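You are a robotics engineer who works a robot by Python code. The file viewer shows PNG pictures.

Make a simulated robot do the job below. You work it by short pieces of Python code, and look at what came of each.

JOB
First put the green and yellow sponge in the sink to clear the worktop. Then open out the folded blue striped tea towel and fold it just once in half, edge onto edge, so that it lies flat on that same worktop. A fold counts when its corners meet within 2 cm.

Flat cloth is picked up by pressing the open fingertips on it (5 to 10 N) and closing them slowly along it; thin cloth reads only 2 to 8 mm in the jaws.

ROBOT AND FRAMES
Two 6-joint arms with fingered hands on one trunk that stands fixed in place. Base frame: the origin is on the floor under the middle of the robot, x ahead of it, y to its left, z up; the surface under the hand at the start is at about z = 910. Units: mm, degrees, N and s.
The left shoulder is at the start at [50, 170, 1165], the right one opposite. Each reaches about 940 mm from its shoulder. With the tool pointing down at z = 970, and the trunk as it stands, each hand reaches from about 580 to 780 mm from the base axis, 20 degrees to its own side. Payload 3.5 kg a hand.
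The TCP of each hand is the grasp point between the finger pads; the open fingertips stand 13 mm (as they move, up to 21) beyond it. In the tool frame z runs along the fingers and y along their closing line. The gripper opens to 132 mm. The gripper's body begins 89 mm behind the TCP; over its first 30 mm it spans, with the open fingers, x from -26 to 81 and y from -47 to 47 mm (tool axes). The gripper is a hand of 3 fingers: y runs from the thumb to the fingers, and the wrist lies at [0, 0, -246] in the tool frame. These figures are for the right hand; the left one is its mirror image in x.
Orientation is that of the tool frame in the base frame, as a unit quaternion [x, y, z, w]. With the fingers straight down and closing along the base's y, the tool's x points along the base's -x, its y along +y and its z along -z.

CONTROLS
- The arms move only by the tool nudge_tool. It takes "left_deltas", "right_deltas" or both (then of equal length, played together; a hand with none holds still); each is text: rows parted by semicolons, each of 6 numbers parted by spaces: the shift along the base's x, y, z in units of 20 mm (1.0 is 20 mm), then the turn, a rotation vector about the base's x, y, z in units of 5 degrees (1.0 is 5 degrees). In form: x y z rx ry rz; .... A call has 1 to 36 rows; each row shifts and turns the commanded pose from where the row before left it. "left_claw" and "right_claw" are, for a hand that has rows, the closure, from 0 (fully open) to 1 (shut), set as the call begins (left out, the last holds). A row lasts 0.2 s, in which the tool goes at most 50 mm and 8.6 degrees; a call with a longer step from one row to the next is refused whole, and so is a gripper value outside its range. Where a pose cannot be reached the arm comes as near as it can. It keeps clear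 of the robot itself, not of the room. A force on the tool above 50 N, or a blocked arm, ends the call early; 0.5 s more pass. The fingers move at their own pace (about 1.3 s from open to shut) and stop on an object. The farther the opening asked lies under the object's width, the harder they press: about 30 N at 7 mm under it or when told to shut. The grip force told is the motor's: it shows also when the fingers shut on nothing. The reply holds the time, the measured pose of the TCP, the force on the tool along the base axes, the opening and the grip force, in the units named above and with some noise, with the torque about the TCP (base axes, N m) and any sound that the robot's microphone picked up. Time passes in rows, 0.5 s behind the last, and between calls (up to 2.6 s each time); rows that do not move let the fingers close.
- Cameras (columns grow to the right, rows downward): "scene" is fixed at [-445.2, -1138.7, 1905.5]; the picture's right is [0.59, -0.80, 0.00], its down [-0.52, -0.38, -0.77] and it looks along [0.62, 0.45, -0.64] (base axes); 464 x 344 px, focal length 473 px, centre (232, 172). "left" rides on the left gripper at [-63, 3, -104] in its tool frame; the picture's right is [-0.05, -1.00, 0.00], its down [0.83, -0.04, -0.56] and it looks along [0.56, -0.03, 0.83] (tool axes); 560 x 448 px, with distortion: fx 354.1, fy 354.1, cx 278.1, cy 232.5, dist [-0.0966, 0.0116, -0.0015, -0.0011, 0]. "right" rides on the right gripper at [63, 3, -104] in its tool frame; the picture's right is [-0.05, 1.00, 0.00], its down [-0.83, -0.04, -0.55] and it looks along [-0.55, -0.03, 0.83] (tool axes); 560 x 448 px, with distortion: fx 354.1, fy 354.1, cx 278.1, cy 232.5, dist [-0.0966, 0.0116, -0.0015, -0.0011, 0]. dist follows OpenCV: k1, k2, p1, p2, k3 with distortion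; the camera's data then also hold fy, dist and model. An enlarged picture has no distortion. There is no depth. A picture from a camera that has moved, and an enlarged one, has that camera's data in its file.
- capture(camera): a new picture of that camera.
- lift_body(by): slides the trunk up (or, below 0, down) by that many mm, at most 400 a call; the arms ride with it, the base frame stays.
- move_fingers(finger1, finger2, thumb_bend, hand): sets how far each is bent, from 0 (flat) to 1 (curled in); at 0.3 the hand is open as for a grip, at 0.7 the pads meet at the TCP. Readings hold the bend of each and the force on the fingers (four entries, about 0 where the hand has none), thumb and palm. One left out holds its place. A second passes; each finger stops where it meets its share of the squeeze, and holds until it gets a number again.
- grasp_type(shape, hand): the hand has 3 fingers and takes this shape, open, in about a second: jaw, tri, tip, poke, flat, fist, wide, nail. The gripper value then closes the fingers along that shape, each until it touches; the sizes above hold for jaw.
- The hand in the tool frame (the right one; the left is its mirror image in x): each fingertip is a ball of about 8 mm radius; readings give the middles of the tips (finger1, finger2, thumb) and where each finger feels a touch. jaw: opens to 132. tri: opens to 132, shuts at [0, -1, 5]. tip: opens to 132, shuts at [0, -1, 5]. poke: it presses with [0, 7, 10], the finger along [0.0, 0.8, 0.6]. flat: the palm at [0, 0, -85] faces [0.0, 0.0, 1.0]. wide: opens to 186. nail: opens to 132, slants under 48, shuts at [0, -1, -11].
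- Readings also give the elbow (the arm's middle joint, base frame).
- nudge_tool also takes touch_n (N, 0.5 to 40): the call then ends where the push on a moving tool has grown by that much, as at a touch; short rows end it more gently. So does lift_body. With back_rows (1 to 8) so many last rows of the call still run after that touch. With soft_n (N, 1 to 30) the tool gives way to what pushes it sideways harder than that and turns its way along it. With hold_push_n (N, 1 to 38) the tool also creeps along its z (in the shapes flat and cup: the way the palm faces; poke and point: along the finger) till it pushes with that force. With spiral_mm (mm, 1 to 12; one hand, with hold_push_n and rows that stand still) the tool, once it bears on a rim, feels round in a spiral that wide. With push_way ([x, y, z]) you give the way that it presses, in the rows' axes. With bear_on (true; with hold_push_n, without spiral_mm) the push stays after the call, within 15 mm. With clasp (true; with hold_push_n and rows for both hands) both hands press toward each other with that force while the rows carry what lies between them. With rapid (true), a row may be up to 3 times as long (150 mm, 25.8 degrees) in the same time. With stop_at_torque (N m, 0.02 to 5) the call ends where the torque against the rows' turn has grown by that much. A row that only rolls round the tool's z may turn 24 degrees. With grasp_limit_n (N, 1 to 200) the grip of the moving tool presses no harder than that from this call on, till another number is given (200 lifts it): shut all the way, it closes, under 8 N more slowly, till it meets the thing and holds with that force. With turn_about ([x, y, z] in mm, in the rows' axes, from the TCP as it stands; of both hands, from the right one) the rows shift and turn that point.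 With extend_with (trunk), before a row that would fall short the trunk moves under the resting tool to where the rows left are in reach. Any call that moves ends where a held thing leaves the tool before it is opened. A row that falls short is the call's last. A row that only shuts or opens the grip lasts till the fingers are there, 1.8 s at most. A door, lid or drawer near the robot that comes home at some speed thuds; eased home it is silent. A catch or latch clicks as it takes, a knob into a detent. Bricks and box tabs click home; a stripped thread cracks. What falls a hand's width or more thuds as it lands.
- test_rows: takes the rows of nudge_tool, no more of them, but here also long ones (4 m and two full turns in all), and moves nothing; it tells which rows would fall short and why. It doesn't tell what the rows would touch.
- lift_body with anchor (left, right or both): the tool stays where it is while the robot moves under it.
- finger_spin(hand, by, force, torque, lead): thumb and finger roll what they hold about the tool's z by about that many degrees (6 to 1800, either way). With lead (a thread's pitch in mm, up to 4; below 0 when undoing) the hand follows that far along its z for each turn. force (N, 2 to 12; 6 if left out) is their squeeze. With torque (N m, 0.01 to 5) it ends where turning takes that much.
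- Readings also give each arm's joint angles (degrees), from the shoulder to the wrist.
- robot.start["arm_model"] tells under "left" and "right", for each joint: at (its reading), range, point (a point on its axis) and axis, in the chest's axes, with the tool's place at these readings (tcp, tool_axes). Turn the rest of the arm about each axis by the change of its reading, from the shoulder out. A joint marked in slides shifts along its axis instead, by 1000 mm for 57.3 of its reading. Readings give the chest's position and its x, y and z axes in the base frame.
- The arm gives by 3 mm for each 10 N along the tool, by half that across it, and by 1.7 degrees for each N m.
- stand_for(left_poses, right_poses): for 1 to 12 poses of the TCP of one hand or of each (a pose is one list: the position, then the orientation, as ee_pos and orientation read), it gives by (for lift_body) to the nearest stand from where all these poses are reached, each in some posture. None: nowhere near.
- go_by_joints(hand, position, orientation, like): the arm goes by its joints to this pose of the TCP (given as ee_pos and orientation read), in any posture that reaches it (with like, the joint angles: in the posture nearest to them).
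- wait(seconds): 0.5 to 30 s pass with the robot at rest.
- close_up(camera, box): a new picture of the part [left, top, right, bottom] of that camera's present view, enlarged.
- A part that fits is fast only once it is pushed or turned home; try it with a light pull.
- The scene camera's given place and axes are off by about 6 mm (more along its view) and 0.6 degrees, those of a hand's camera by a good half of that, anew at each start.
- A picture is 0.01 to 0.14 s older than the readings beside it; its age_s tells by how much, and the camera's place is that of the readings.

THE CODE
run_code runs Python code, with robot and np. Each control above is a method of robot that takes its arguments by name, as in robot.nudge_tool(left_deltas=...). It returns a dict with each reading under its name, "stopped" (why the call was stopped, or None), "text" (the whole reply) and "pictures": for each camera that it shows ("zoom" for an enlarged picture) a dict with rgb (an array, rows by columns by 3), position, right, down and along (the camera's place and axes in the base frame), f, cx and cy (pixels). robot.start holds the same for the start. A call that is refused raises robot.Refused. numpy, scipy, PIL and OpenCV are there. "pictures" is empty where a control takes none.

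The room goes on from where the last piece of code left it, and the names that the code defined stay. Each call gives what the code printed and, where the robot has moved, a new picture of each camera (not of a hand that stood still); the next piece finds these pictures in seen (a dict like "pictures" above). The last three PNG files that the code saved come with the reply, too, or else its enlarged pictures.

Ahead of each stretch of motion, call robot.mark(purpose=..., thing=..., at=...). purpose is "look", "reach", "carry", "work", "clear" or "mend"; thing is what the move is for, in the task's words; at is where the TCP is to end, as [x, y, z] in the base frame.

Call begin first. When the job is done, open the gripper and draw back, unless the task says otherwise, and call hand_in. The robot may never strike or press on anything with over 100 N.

Request:
begin()

```text
The code runs in /workdir/runs/start0.
t: 0.0
left_ee_pos: [513.1, -91.7, 1155.9]
left_orientation: [0.0, 1.0, 0.0, 0.001]
left_contact_force: [0.1, -0.6, -0.1]
left_torque: [-0.05, 0.01, -0.01]
left_grip_width: 131.6
left_grip_force: 0.1
left_shape: jaw
left_bend: [0.3, 0.3, 0.3]
left_finger forces: [0.0, 0.1, 0.0, 0.1, 0.1, 0.0]
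left_fingertips: [[-11.9, 74.3, 4.6], [13.1, 73.7, 4.6], [-0.3, -75.9, 4.0]]
left_joint angles: [-29.5, 114.2, 0.0, 9.3, 0.0, -114.2, 119.5]
left_elbow: [431.8, -48.2, 1362.1]
right_ee_pos: [426.1, -479.3, 1082.9]
right_orientation: [0.001, 1.0, 0.001, 0.0]
right_contact_force: [1.5, 0.0, 0.3]
right_torque: [-0.01, 0.02, -0.01]
right_grip_width: 131.9
right_grip_force: 0.0
right_shape: jaw
right_bend: [0.3, 0.3, 0.3]
right_finger forces: [0.1, 0.0, 0.1, 0.0, 0.0, 0.0]
right_fingertips: [[12.0, 74.1, 5.0], [-12.1, 74.1, 5.6], [0.0, -75.3, 3.9]]
right_joint angles: [39.4, 108.9, 0.0, 5.4, 0.0, -108.9, -129.4]
right_elbow: [353.9, -417.2, 1297.3]
trunk travel left (down, up): [-650.0, 60.0]
chest position: [1.1, -0.4, 1163.9]
chest axes: [[1.0, -0.0002, -0.0007], [0.0002, 1.0, 0.0007], [0.0007, -0.0007, 1.0]]
at 0 s; pictures: scene, right, left
```

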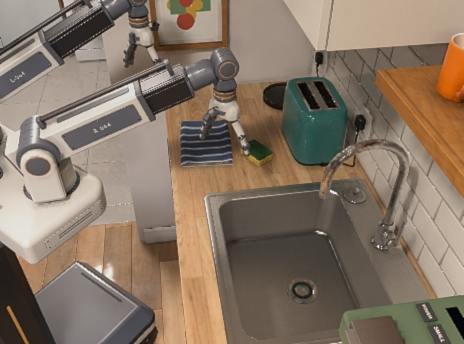

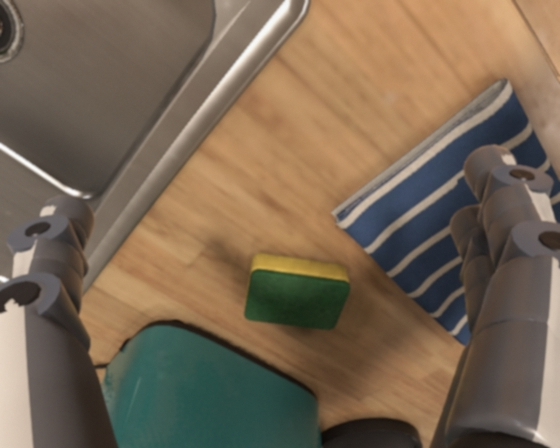

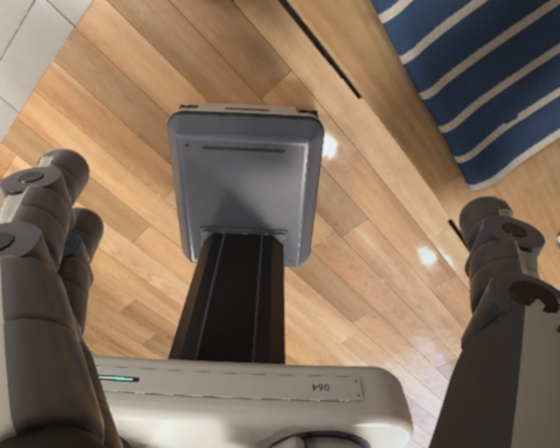

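```python
import numpy as np, cv2
from PIL import Image
s=robot.start
for k,v in s.items():
    if k!='pictures': print(k, v if k!='text' else '')
for k,p in s['pictures'].items():
    print(k,{a:b for a,b in p.items() if a!='rgb'})
z=robot.close_up(camera='scene',box=[150,70,330,200])
Image.fromarray(z['pictures']['zoom']['rgb']).save('z1.png')
print({a:b for a,b in z['pictures']['zoom'].items() if a!='rgb'}, z['pictures']['zoom']['rgb'].shape)
Image.fromarray(s['pictures']['scene']['rgb']).resize((1392,1032),Image.LANCZOS).save('z2.png')
```

```text
stopped None
text 
t 0.0
left_ee_pos [513.1, -91.7, 1155.9]
left_orientation [0.0, 1.0, 0.0, 0.001]
left_contact_force [0.1, -0.6, -0.1]
left_torque [-0.05, 0.01, -0.01]
left_grip_width 131.6
left_grip_force 0.1
left_shape jaw
left_bend [0.3, 0.3, 0.3]
left_finger forces [0.0, 0.1, 0.0, 0.1, 0.1, 0.0]
left_fingertips [[-11.9, 74.3, 4.6], [13.1, 73.7, 4.6], [-0.3, -75.9, 4.0]]
left_joint angles [-29.5, 114.2, 0.0, 9.3, 0.0, -114.2, 119.5]
left_elbow [431.8, -48.2, 1362.1]
right_ee_pos [426.1, -479.3, 1082.9]
right_orientation [0.001, 1.0, 0.001, 0.0]
right_contact_force [1.5, 0.0, 0.3]
right_torque [-0.01, 0.02, -0.01]
right_grip_width 131.9
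right_grip_force 0.0
right_shape jaw
right_bend [0.3, 0.3, 0.3]
right_finger forces [0.1, 0.0, 0.1, 0.0, 0.0, 0.0]
right_fingertips [[12.0, 74.1, 5.0], [-12.1, 74.1, 5.6], [0.0, -75.3, 3.9]]
right_joint angles [39.4, 108.9, 0.0, 5.4, 0.0, -108.9, -129.4]
right_elbow [353.9, -417.2, 1297.3]
trunk travel left (down, up) [-650.0, 60.0]
chest position [1.1, -0.4, 1163.9]
chest axes [[1.0, -0.0002, -0.0007], [0.0002, 1.0, 0.0007], [0.0007, -0.0007, 1.0]]
arm_model {'left': {'at': [-29.48, 114.2, 0.0, 9.29, 0.0, -114.19, 119.47], 'range': [[-107.0, 107.0], [38.0, 138.0], [0.0, 0.0], [0.0, 16.0], [-164.0, 164.0], [-115.0, 115.0], [-172.0, 172.0]], 'point': [[49.2, 170.7, -129.3], [49.1, 170.8, 0.7], [287.3, 36.2, 123.9], [431.9, -45.5, 198.7], [431.9, -45.5, 198.7], [511.2, -90.4, 239.8], [511.3, -90.4, 174.8]], 'axis': [[-0.0007, 0.0007, 1.0], [-0.4922, -0.8705, 0.0003], [0.0, 0.0, 0.0], [0.7937, -0.4486, 0.4108], [-0.7937, 0.4486, -0.4108], [-0.4922, -0.8705, 0.0002], [-0.0008, 0.0007, 1.0]], 'slides': [False, False, False, True, False, False, False], 'tcp': [511.4, -90.5, -6.5], 'tool_axes': [[-1.0, 0.0002, -0.0008], [0.0002, 1.0, -0.0007], [0.0008, -0.0007, -1.0]]}, 'right': {'at': [39.38, 108.93, 0.0, 5.37, 0.0, -108.93, -129.36], 'range': [[-107.0, 107.0], [38.0, 138.0], [0.0, 0.0], [0.0, 16.0], [-164.0, 164.0], [-115.0, 115.0], [-172.0, 172.0]], 'point': [[49.2, -169.3, -129.1], [49.1, -169.2, 0.9], [268.4, -349.1, 98.5], [351.6, -417.4, 135.6], [351.6, -417.4, 135.6], [424.7, -477.4, 168.1], [424.7, -477.4, 103.1]], 'axis': [[0.0007, -0.0007, -1.0], [-0.6345, -0.773, 0.0001], [0.0, 0.0, 0.0], [0.7309, -0.5999, 0.3254], [0.7309, -0.5999, 0.3254], [-0.6345, -0.773, 0.0001], [0.0007, -0.0008, -1.0]], 'slides': [False, False, False, True, False, False, False], 'tcp': [424.9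, -477.6, -78.2], 'tool_axes': [[-1.0, 0.0003, -0.0007], [0.0003, 1.0, -0.0008], [0.0007, -0.0008, -1.0]]}}
scene {'position': array([ -445.2, -1138.7,  1905.5]), 'right': array([ 0.5936, -0.8048,  0.    ]), 'down': array([-0.5169, -0.3813, -0.7665]), 'along': array([ 0.6168,  0.4549, -0.6423]), 'f': 472.6, 'cx': 232.0, 'cy': 172.0, 'age_s': 0.111}
right {'position': array([ 364.3, -475.4, 1188.1]), 'right': array([0.0522, 0.9986, 0.002 ]), 'down': array([ 0.8307, -0.0445,  0.5549]), 'along': array([ 0.5543, -0.0273, -0.8319]), 'f': 354.1, 'cx': 278.1, 'cy': 232.5, 'fy': 354.1, 'dist': array([-0.0966,  0.0116, -0.0015, -0.0011,  0.    ]), 'model': 'radial', 'age_s': 0.112}
left {'position': array([ 576. ,  -91.1, 1259. ]), 'right': array([ 0.0523, -0.9987, -0.0019]), 'down': array([-0.8304, -0.0445,  0.5555]), 'along': array([-0.5548, -0.0275, -0.8315]), 'f': 354.1, 'cx': 278.1, 'cy': 232.5, 'fy': 354.1, 'dist': array([-0.0966,  0.0116, -0.0015, -0.0011,  0.    ]), 'model': 'radial', 'age_s': 0.13}
{'position': array([ -445.2, -1138.7,  1905.5]), 'right': array([ 0.5936, -0.8048,  0.    ]), 'down': array([-0.5169, -0.3813, -0.7665]), 'along': array([ 0.6168,  0.4549, -0.6423]), 'f': 1218.2, 'cx': 211.4, 'cy': 267.4, 'age_s': 0.111} (344, 464, 3)
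at 0 s; pictures: z1.png, z2.png
```

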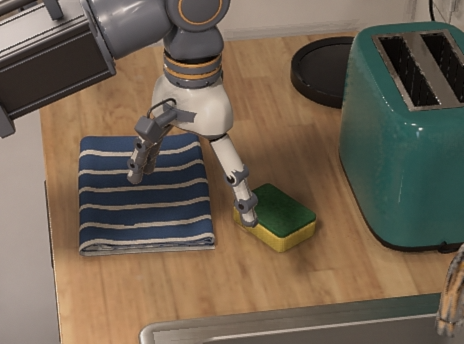

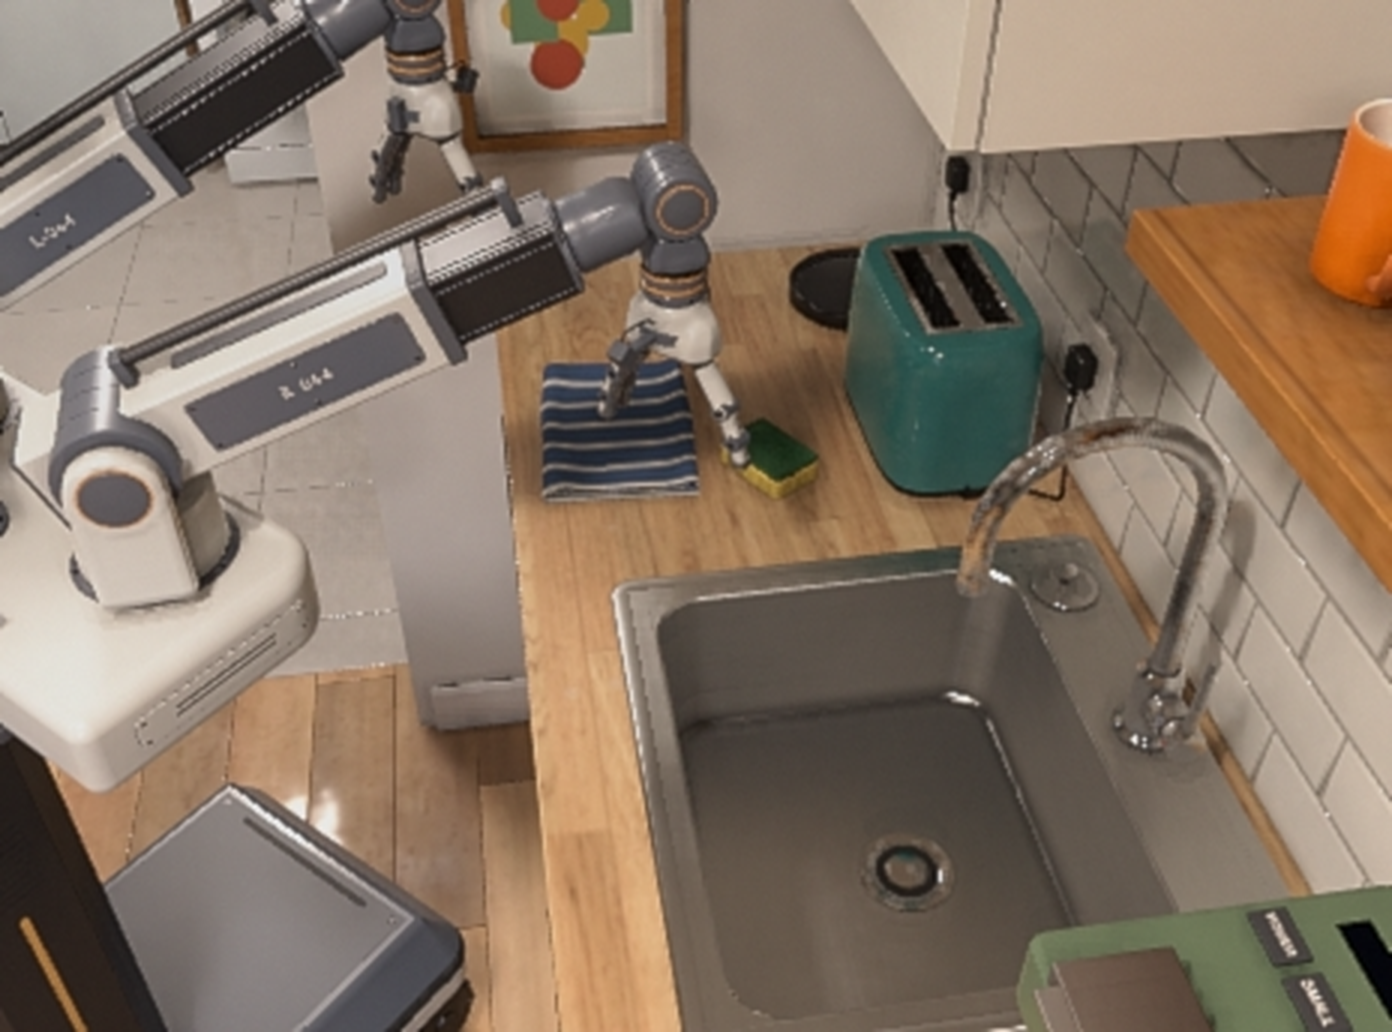

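```python
def ray(p,u,v):
    f=p['f']; fy=p.get('fy',f)
    if 'dist' in p and p['dist'] is not None:
        K=np.array([[f,0,p['cx']],[0,fy,p['cy']],[0,0,1.]])
        x,y=cv2.undistortPoints(np.array([[[u,v]]],float),K,np.array(p['dist'],float))[0,0]
    else:
        x=(u-p['cx'])/f; y=(v-p['cy'])/fy
    d=np.array(p['along'])+x*np.array(p['right'])+y*np.array(p['down'])
    return np.array(p['position'],float), d/np.linalg.norm(d)
def onz(p,u,v,z=910):
    o,d=ray(p,u,v); return o+d*(z-o[2])/d[2]
def proj(p,P):
    P=np.atleast_2d(np.array(P,float))-np.array(p['position'])
    zc=P@np.array(p['along']); x=P@np.array(p['right'])/zc; y=P@np.array(p['down'])/zc
    f=p['f']; fy=p.get('fy',f)
    if 'dist' in p and p['dist'] is not None:
        k1,k2,p1,p2,k3=p['dist']; r2=x*x+y*y; m=1+k1*r2+k2*r2*r2+k3*r2**3
        bad=r2>2.0
        x,y=x*m+2*p1*x*y+p2*(r2+2*x*x), y*m+p1*(r2+2*y*y)+2*p2*x*y
        x=np.where(bad,1e3,x)
    x=np.where(zc<=0,1e3,x)
    return np.stack([p['cx']+f*x,p['cy']+fy*y],-1)
def tri(obs):
    A=np.zeros((3,3));b=np.zeros(3)
    for p,u,v in obs:
        o,d=ray(p,u,v);M=np.eye(3)-np.outer(d,d);A+=M;b+=M@o
    return np.linalg.solve(A,b)
def topmap(p,x0,x1,y0,y1,z=910,res=1.0,name=None,grid=50):
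    # image: up=+x, left=+y
    xs=np.arange(x1,x0,-res); ys=np.arange(y1,y0,-res)
    X,Y=np.meshgrid(xs,ys,indexing='ij')
    uv=proj(p,np.stack([X.ravel(),Y.ravel(),np.full(X.size,z)],-1)).reshape(X.shape+(2,)).astype(np.float32)
    im=cv2.remap(p['rgb'],uv[...,0],uv[...,1],cv2.INTER_CUBIC)
    im=np.ascontiguousarray(im)
    if grid:
        ov=im.copy()
        for x in range(int(np.ceil(x0/grid))*grid,int(x1),grid):
            r=int((x1-x)/res); cv2.line(ov,(0,r),(im.shape[1],r),(255,255,0),1); cv2.putText(im,str(x),(2,r-2),0,0.4,(255,0,0),1);cv2.putText(ov,str(x),(2,r-2),0,0.4,(255,0,0),1)
        for y in range(int(np.ceil(y0/grid))*grid,int(y1),grid):
            c=int((y1-y)/res); cv2.line(ov,(c,0),(c,im.shape[0]),(255,255,0),1); cv2.putText(im,str(y),(c+2,12),0,0.4,(255,0,0),1);cv2.putText(ov,str(y),(c+2,12),0,0.4,(255,0,0),1)
        im=cv2.addWeighted(im,0.7,ov,0.3,0)
    if name: Image.fromarray(im).save(name)
    return im
S0=s['pictures']
topmap(S0['scene'],0,1200,-1000,200,res=1.2,name='a.png',grid=100)
topmap(S0['right'],250,850,-700,0,res=0.7,name='b.png')
topmap(S0['left'],250,850,-600,100,res=0.7,name='c.png')
```

```text
at 0 s; pictures: a.png, b.png, c.png
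```

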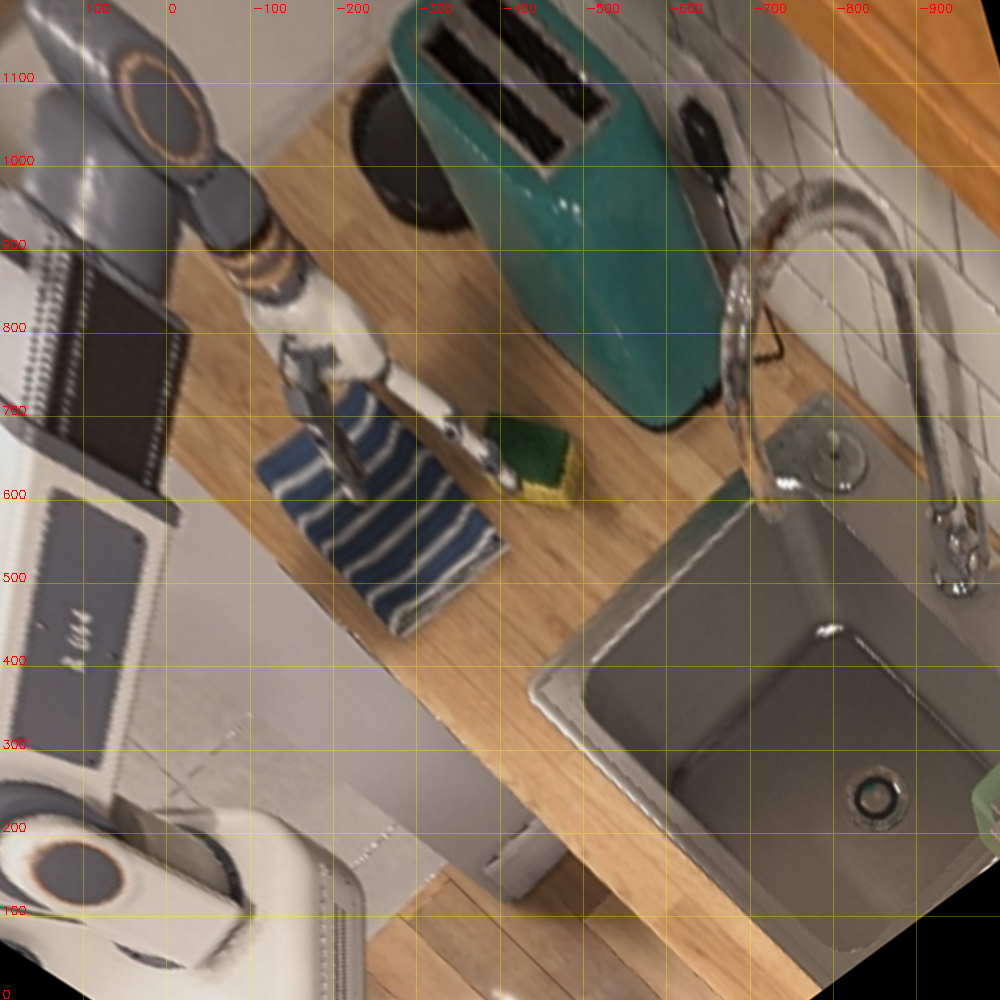

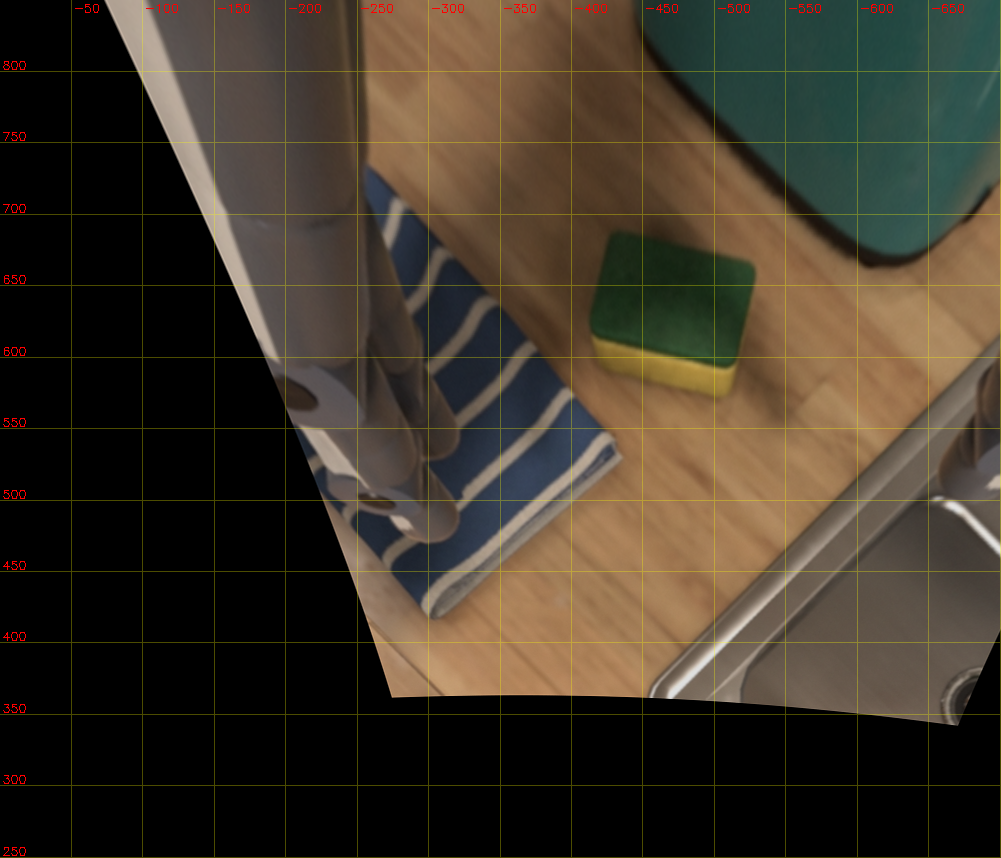

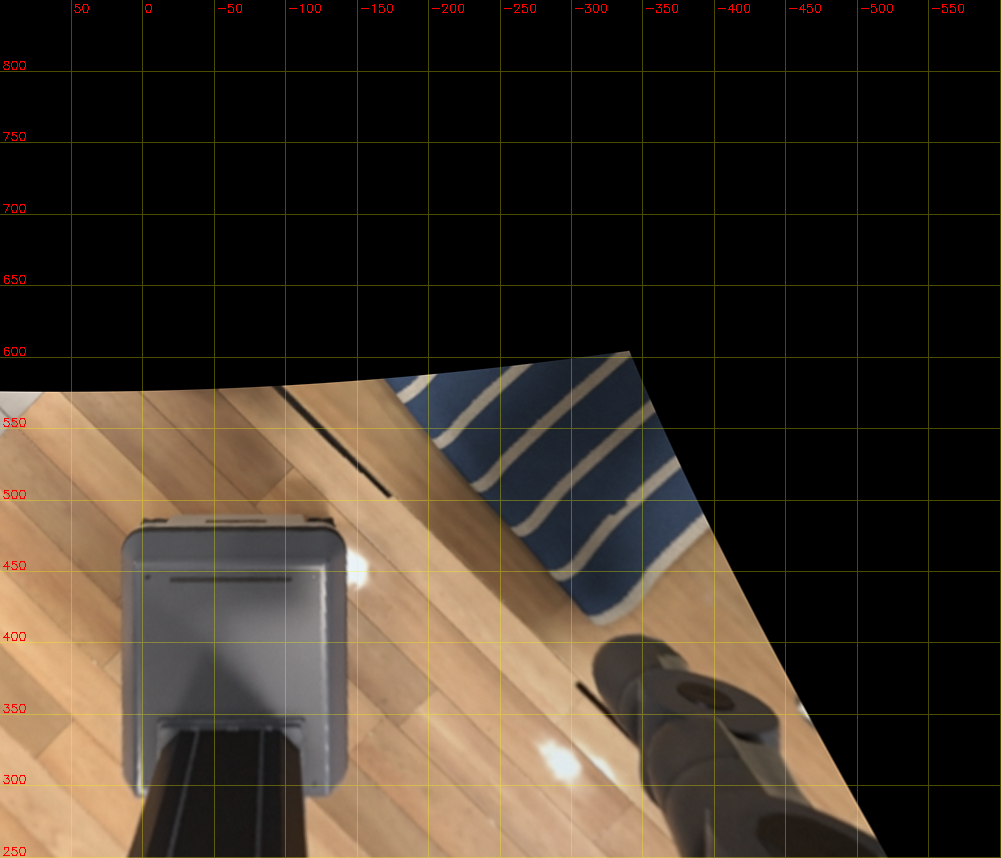

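```python
def zoom(cam,box,name=None,scale=2):
    z=robot.close_up(camera=cam,box=box)['pictures']['zoom']
    if name:
        im=Image.fromarray(z['rgb']); im.resize((int(im.width*scale),int(im.height*scale)),Image.LANCZOS).save(name)
    return z
z1=zoom('scene',[170,112,250,172],'a.png',2.5)
z2=zoom('right',[320,160,440,256],'b.png')
z3=zoom('right',[440,60,560,156],'c.png')
```

```text
at 0 s; pictures: a.png, b.png, c.png
```

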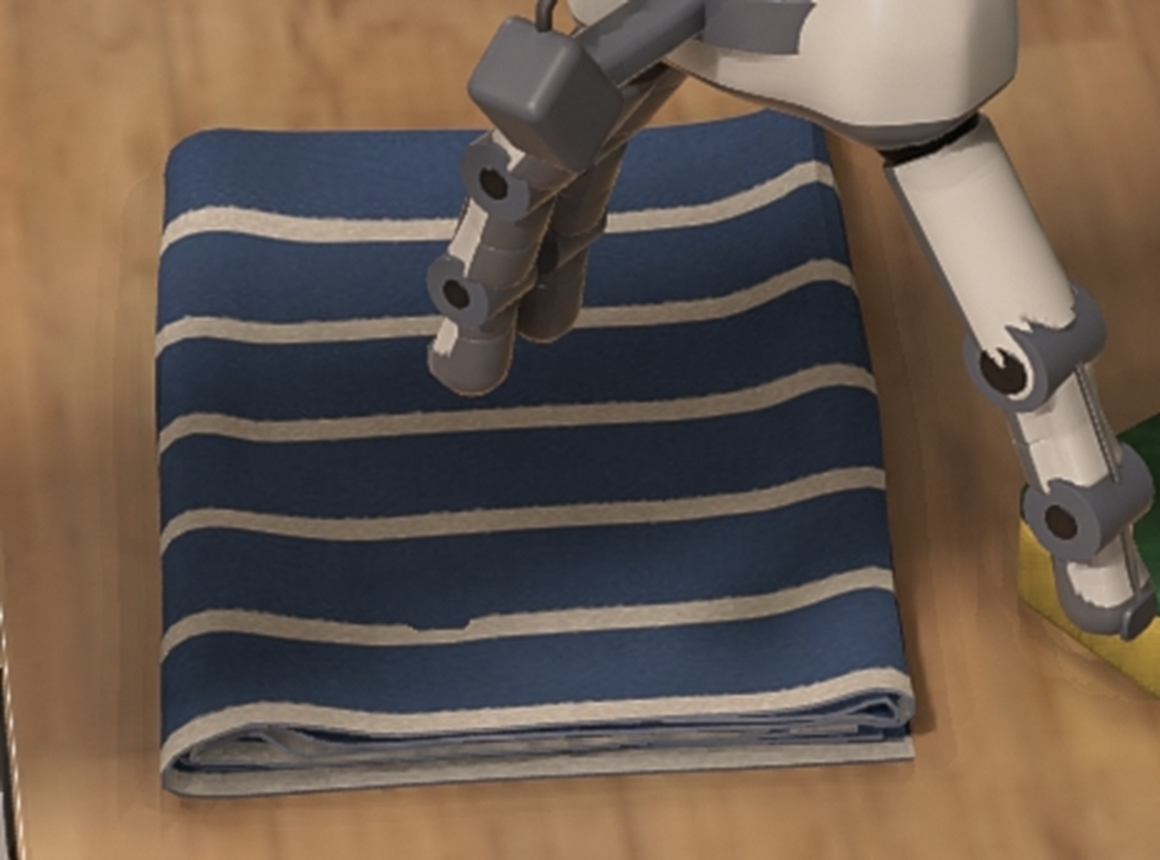

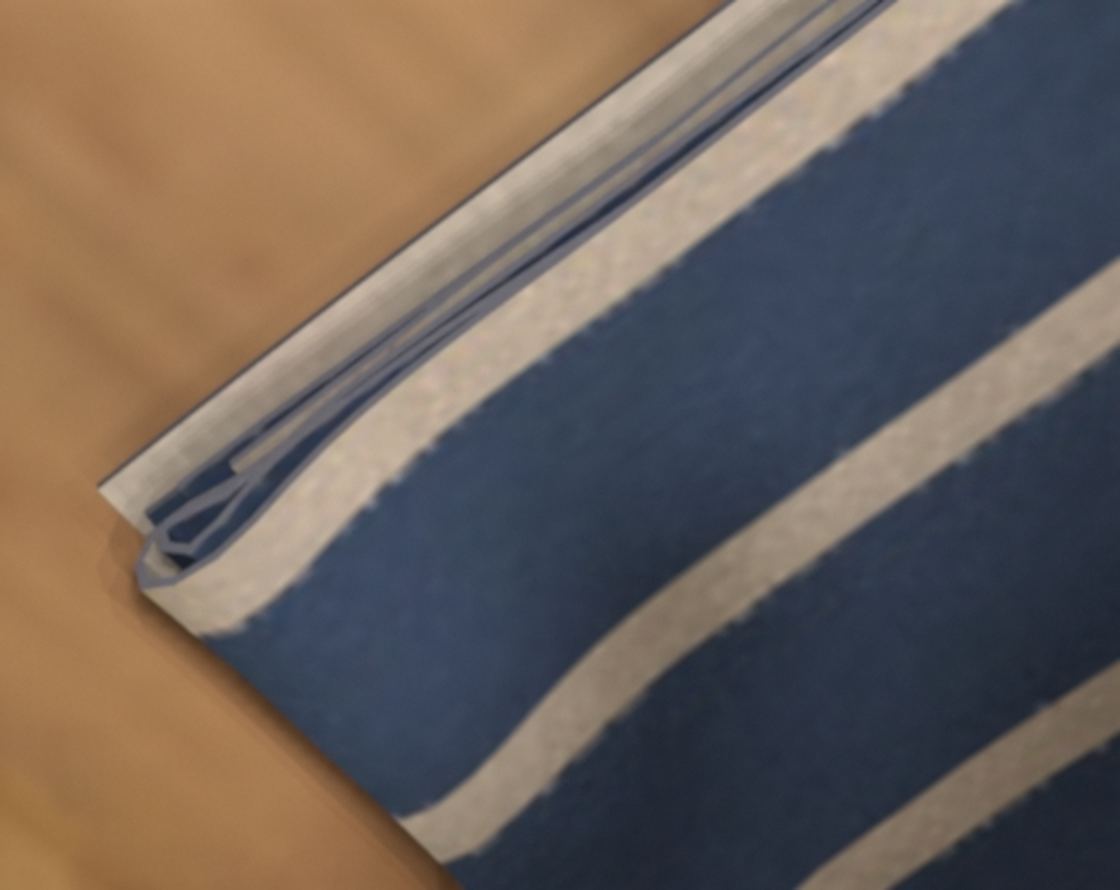

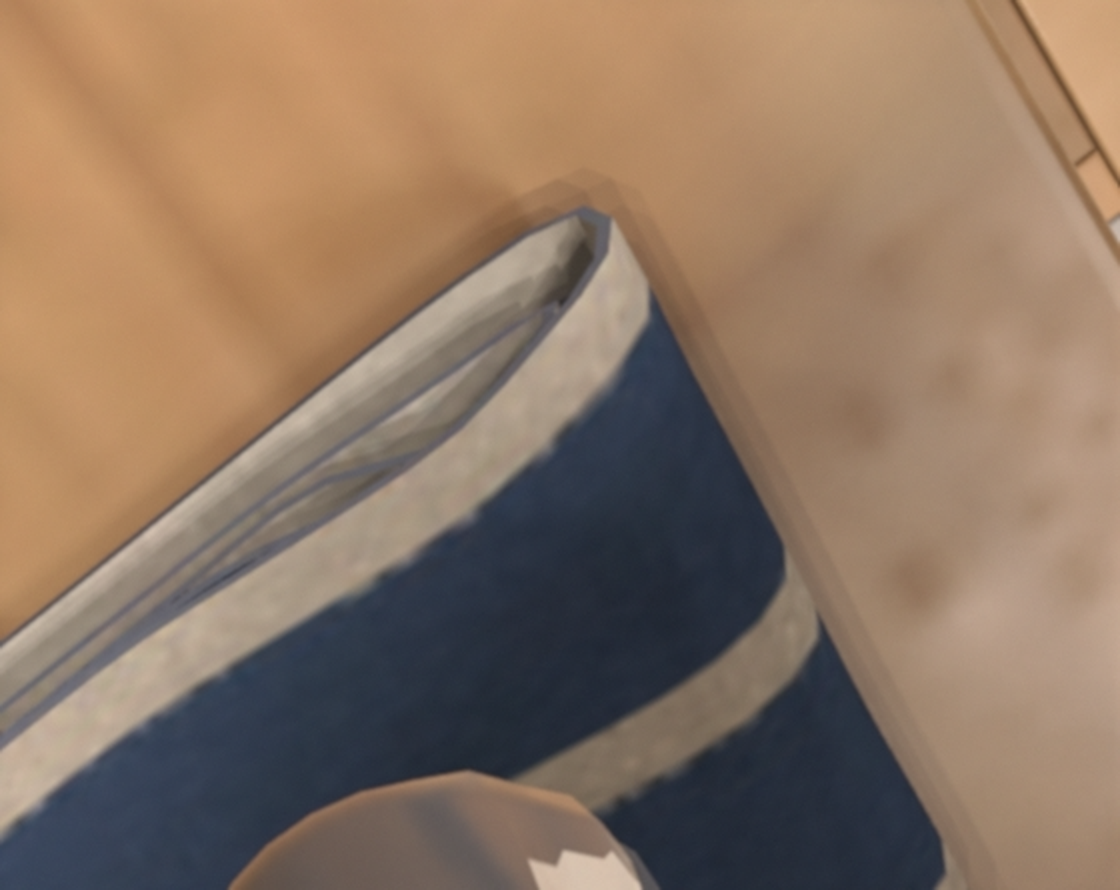

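```python
z1=zoom('scene',[178,152,210,176],'a.png',2.5)
z2=zoom('scene',[206,150,238,174],'b.png',2.5)
z3=zoom('right',[326,185,386,233],'c.png',2)
```

```text
at 0 s; pictures: a.png, b.png, c.png
```

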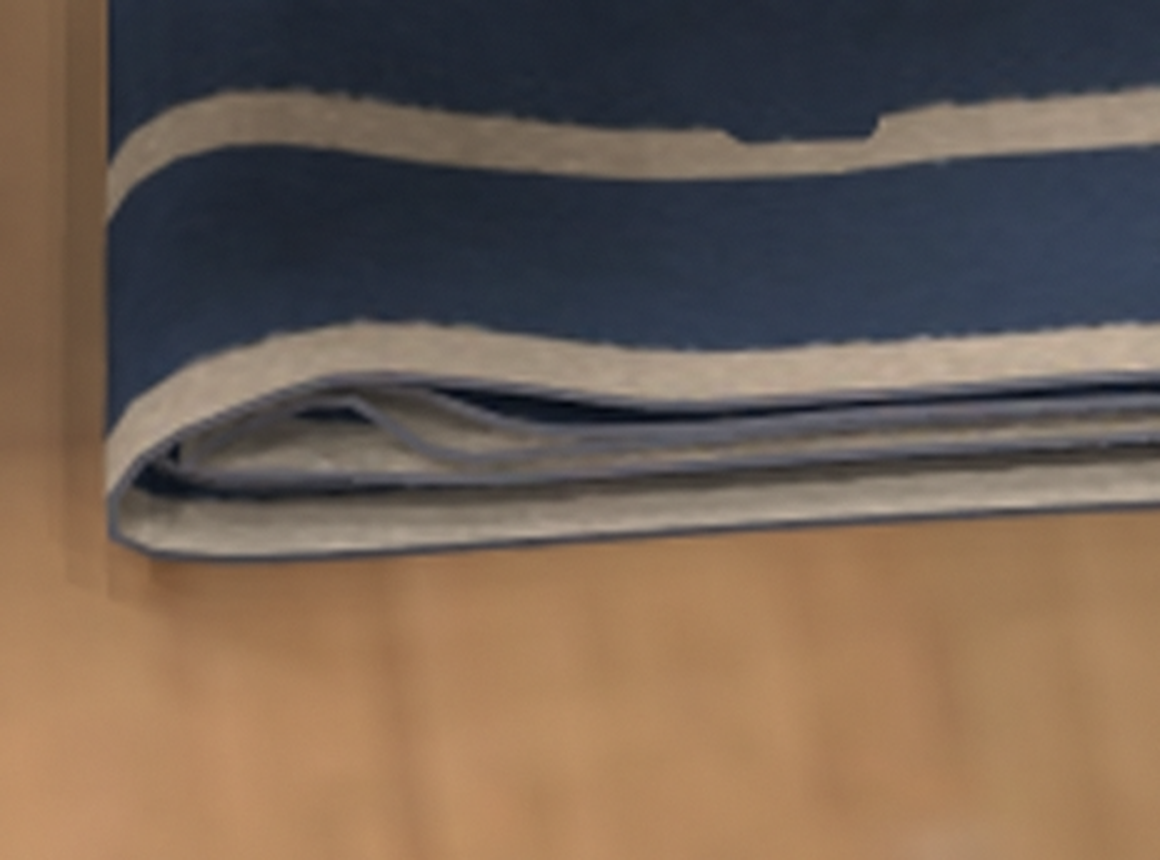

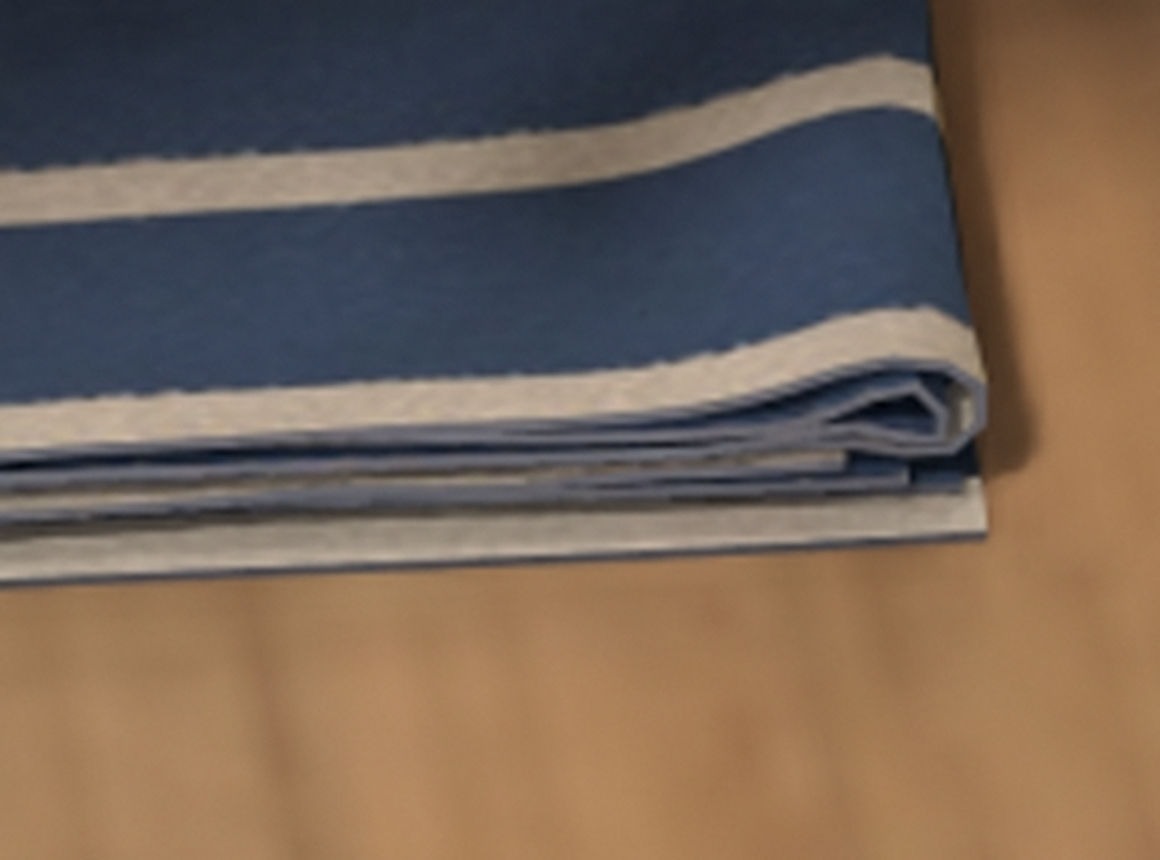

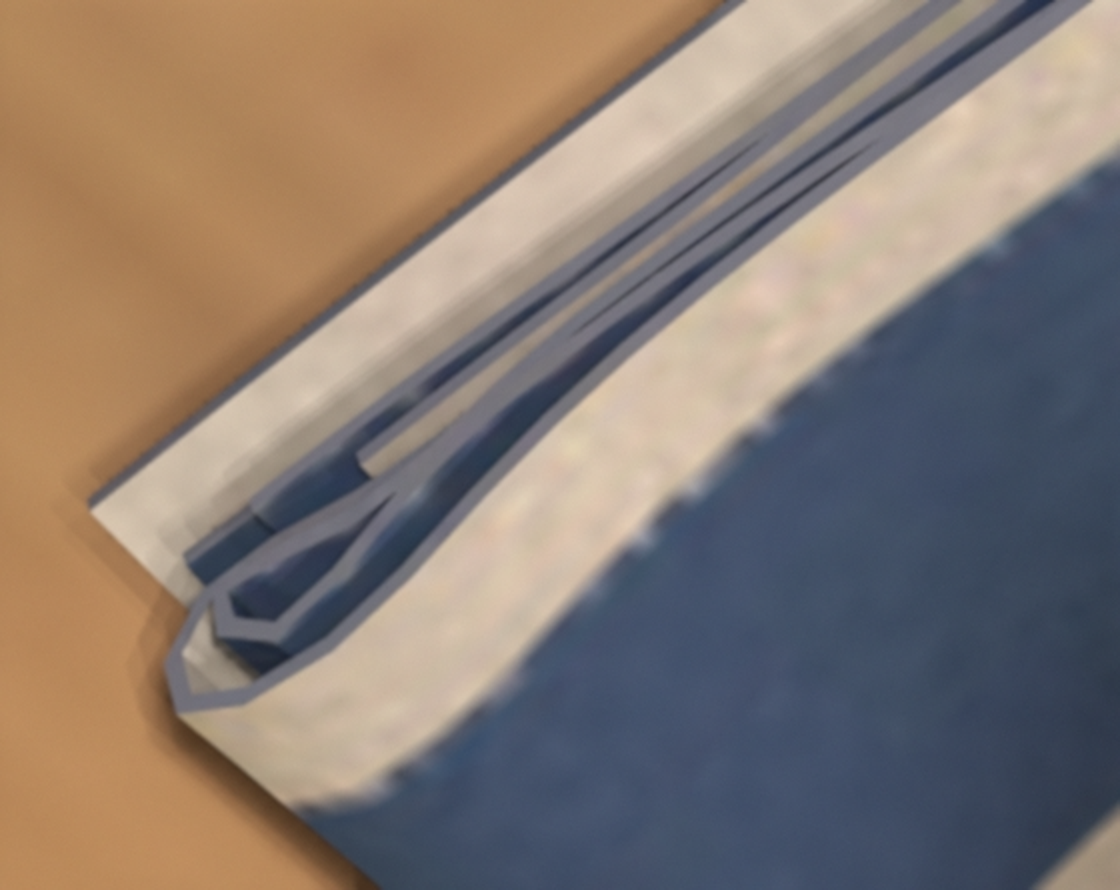

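```python
c45=np.sqrt(.5)
U=np.array([c45,c45,0]);V=np.array([c45,-c45,0]);Z=np.array([0,0,1.])
def W(u,v,z=910): return u*U+v*V+z*Z
def uvz(P): P=np.array(P,float); return np.array([P@U,P@V,P[2]])
def wmap(p,u0=-200,u1=800,v0=350,v1=1100,z=910,res=1.0,name=None,grid=50):
    # image: up=+v (to wall), left=+u  (as seen from above by the robot)
    vs=np.arange(v1,v0,-res); us=np.arange(u1,u0,-res)
    Vv,Uu=np.meshgrid(vs,us,indexing='ij')
    P=Uu.ravel()[:,None]*U+Vv.ravel()[:,None]*V+z*Z
    uv=proj(p,P).reshape(Uu.shape+(2,)).astype(np.float32)
    im=np.ascontiguousarray(cv2.remap(p['rgb'],uv[...,0],uv[...,1],cv2.INTER_CUBIC))
    if grid:
        ov=im.copy()
        for x in range(int(np.ceil(v0/grid))*grid,int(v1),grid):
            r=int((v1-x)/res); cv2.line(ov,(0,r),(im.shape[1],r),(255,255,0),1)
            for I in (im,ov): cv2.putText(I,str(x),(2,r-2),0,0.4,(255,0,0),1)
        for y in range(int(np.ceil(u0/grid))*grid,int(u1),grid):
            c=int((u1-y)/res); cv2.line(ov,(c,0),(c,im.shape[0]),(255,255,0),1)
            for I in (im,ov): cv2.putText(I,str(y),(c+2,12),0,0.4,(255,0,0),1)
        im=cv2.addWeighted(im,0.75,ov,0.25,0)
    if name: Image.fromarray(im).save(name)
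    return im
wmap(S0['scene'],-600,800,350,1150,res=1.1,name='a.png')
z1=zoom('right',[465,70,525,118],'b.png',2)
z2=zoom('scene',[130,40,330,190],'c.png',2.5)
```

```text
at 0 s; pictures: a.png, b.png, c.png
```

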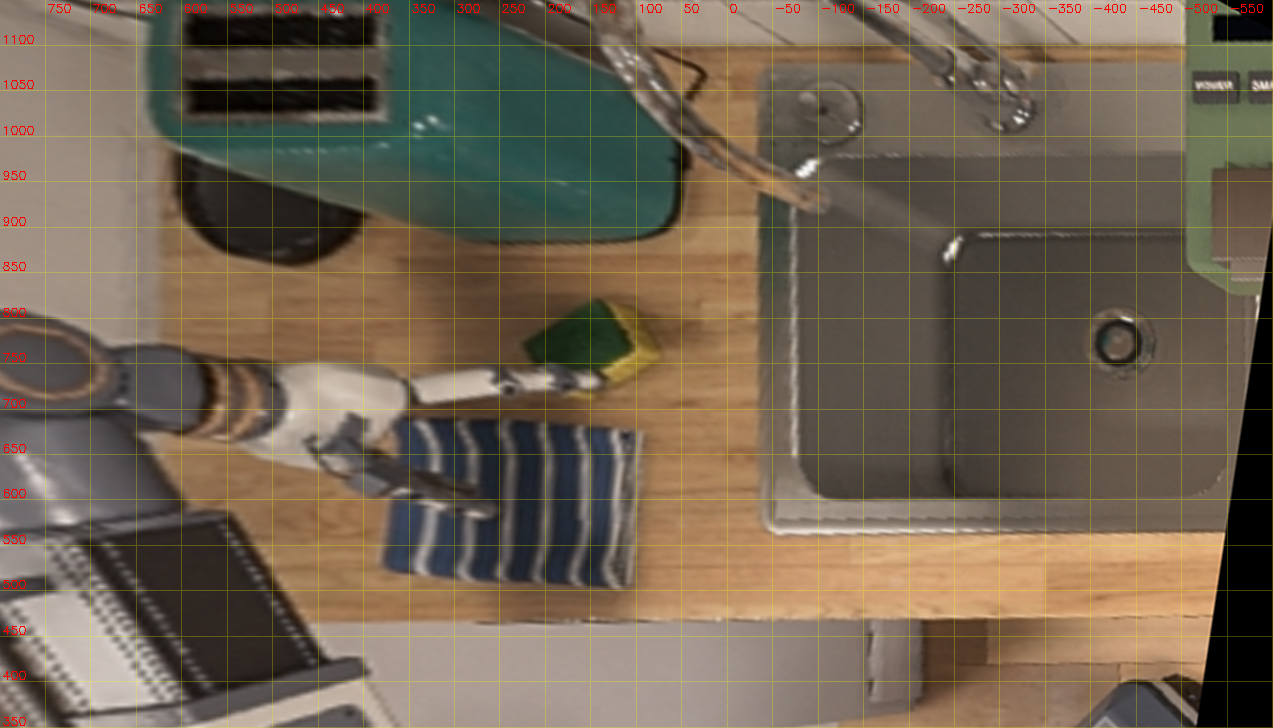

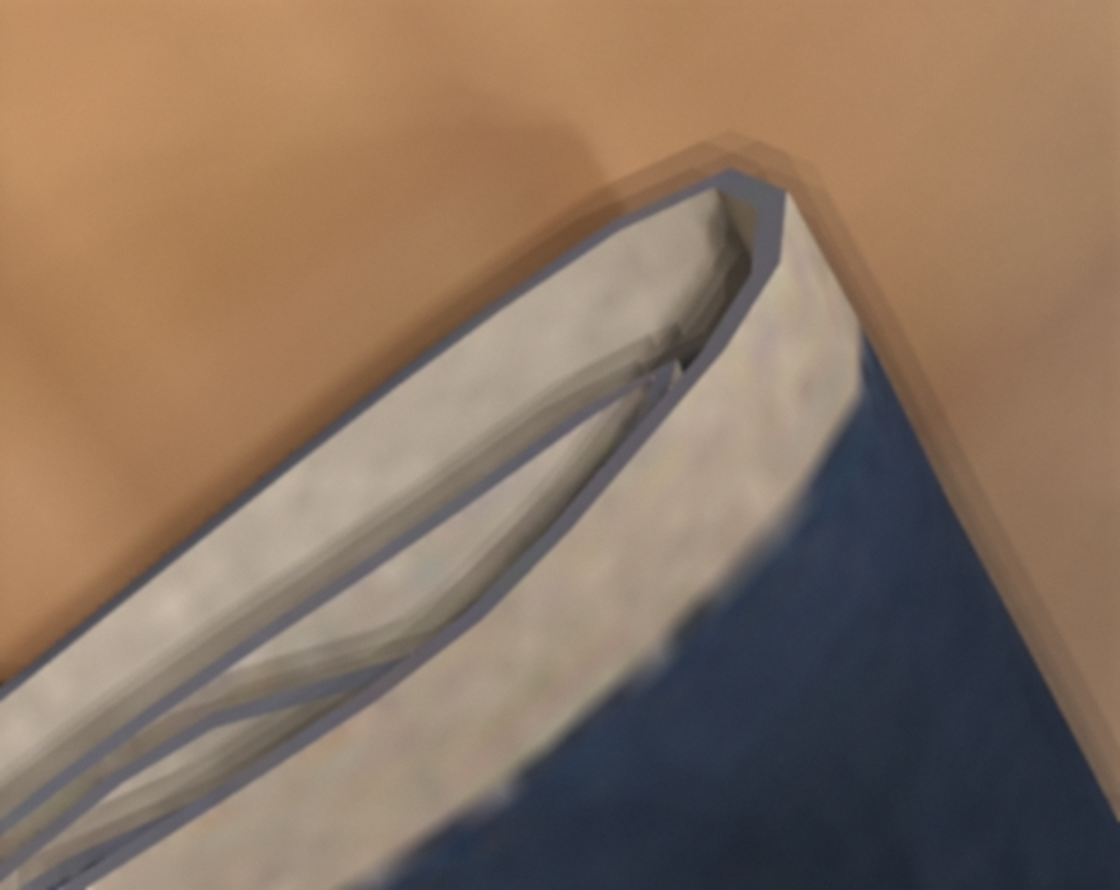

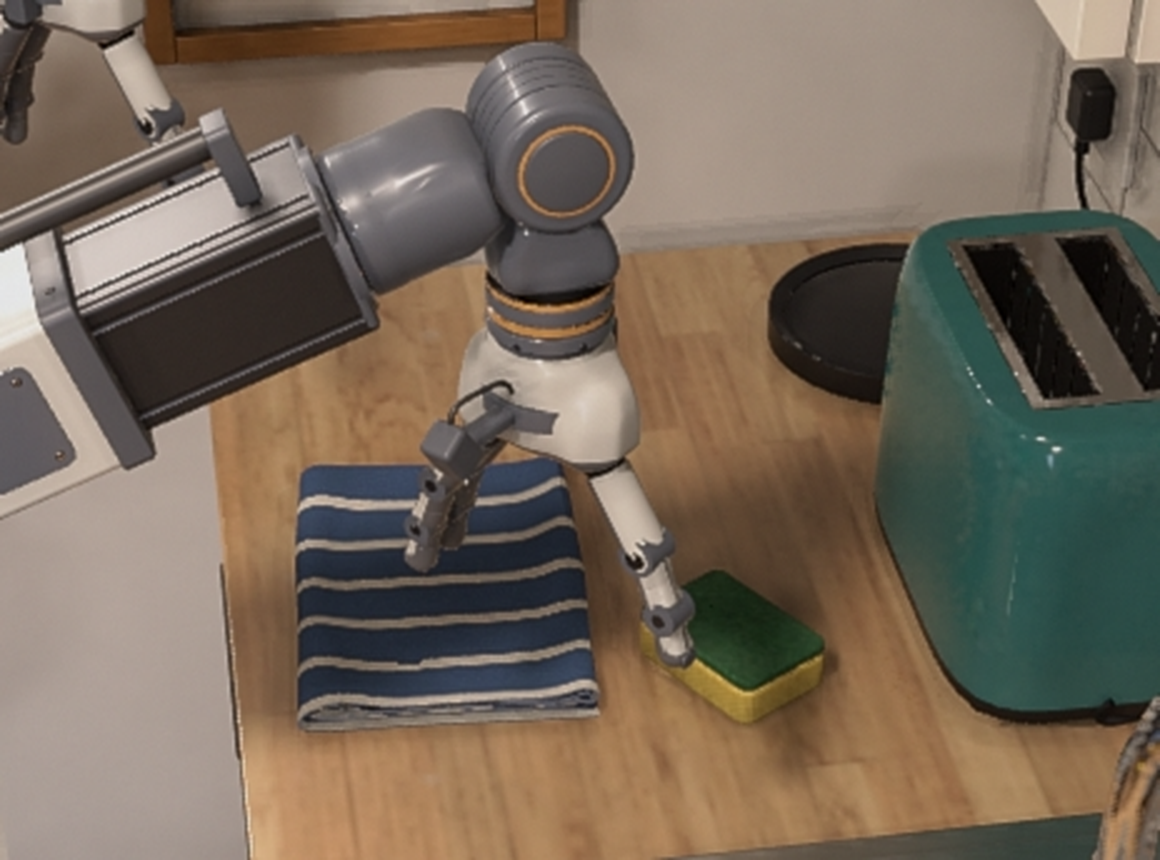

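```python
zs=zoom('right',[235,235,365,339],'a.png',2)
zc=zoom('scene',[236,130,284,166],'b.png',2)
zt=zoom('scene',[200,130,440,310],'c.png',2.5)
```

```text
at 0 s; pictures: a.png, b.png, c.png
```

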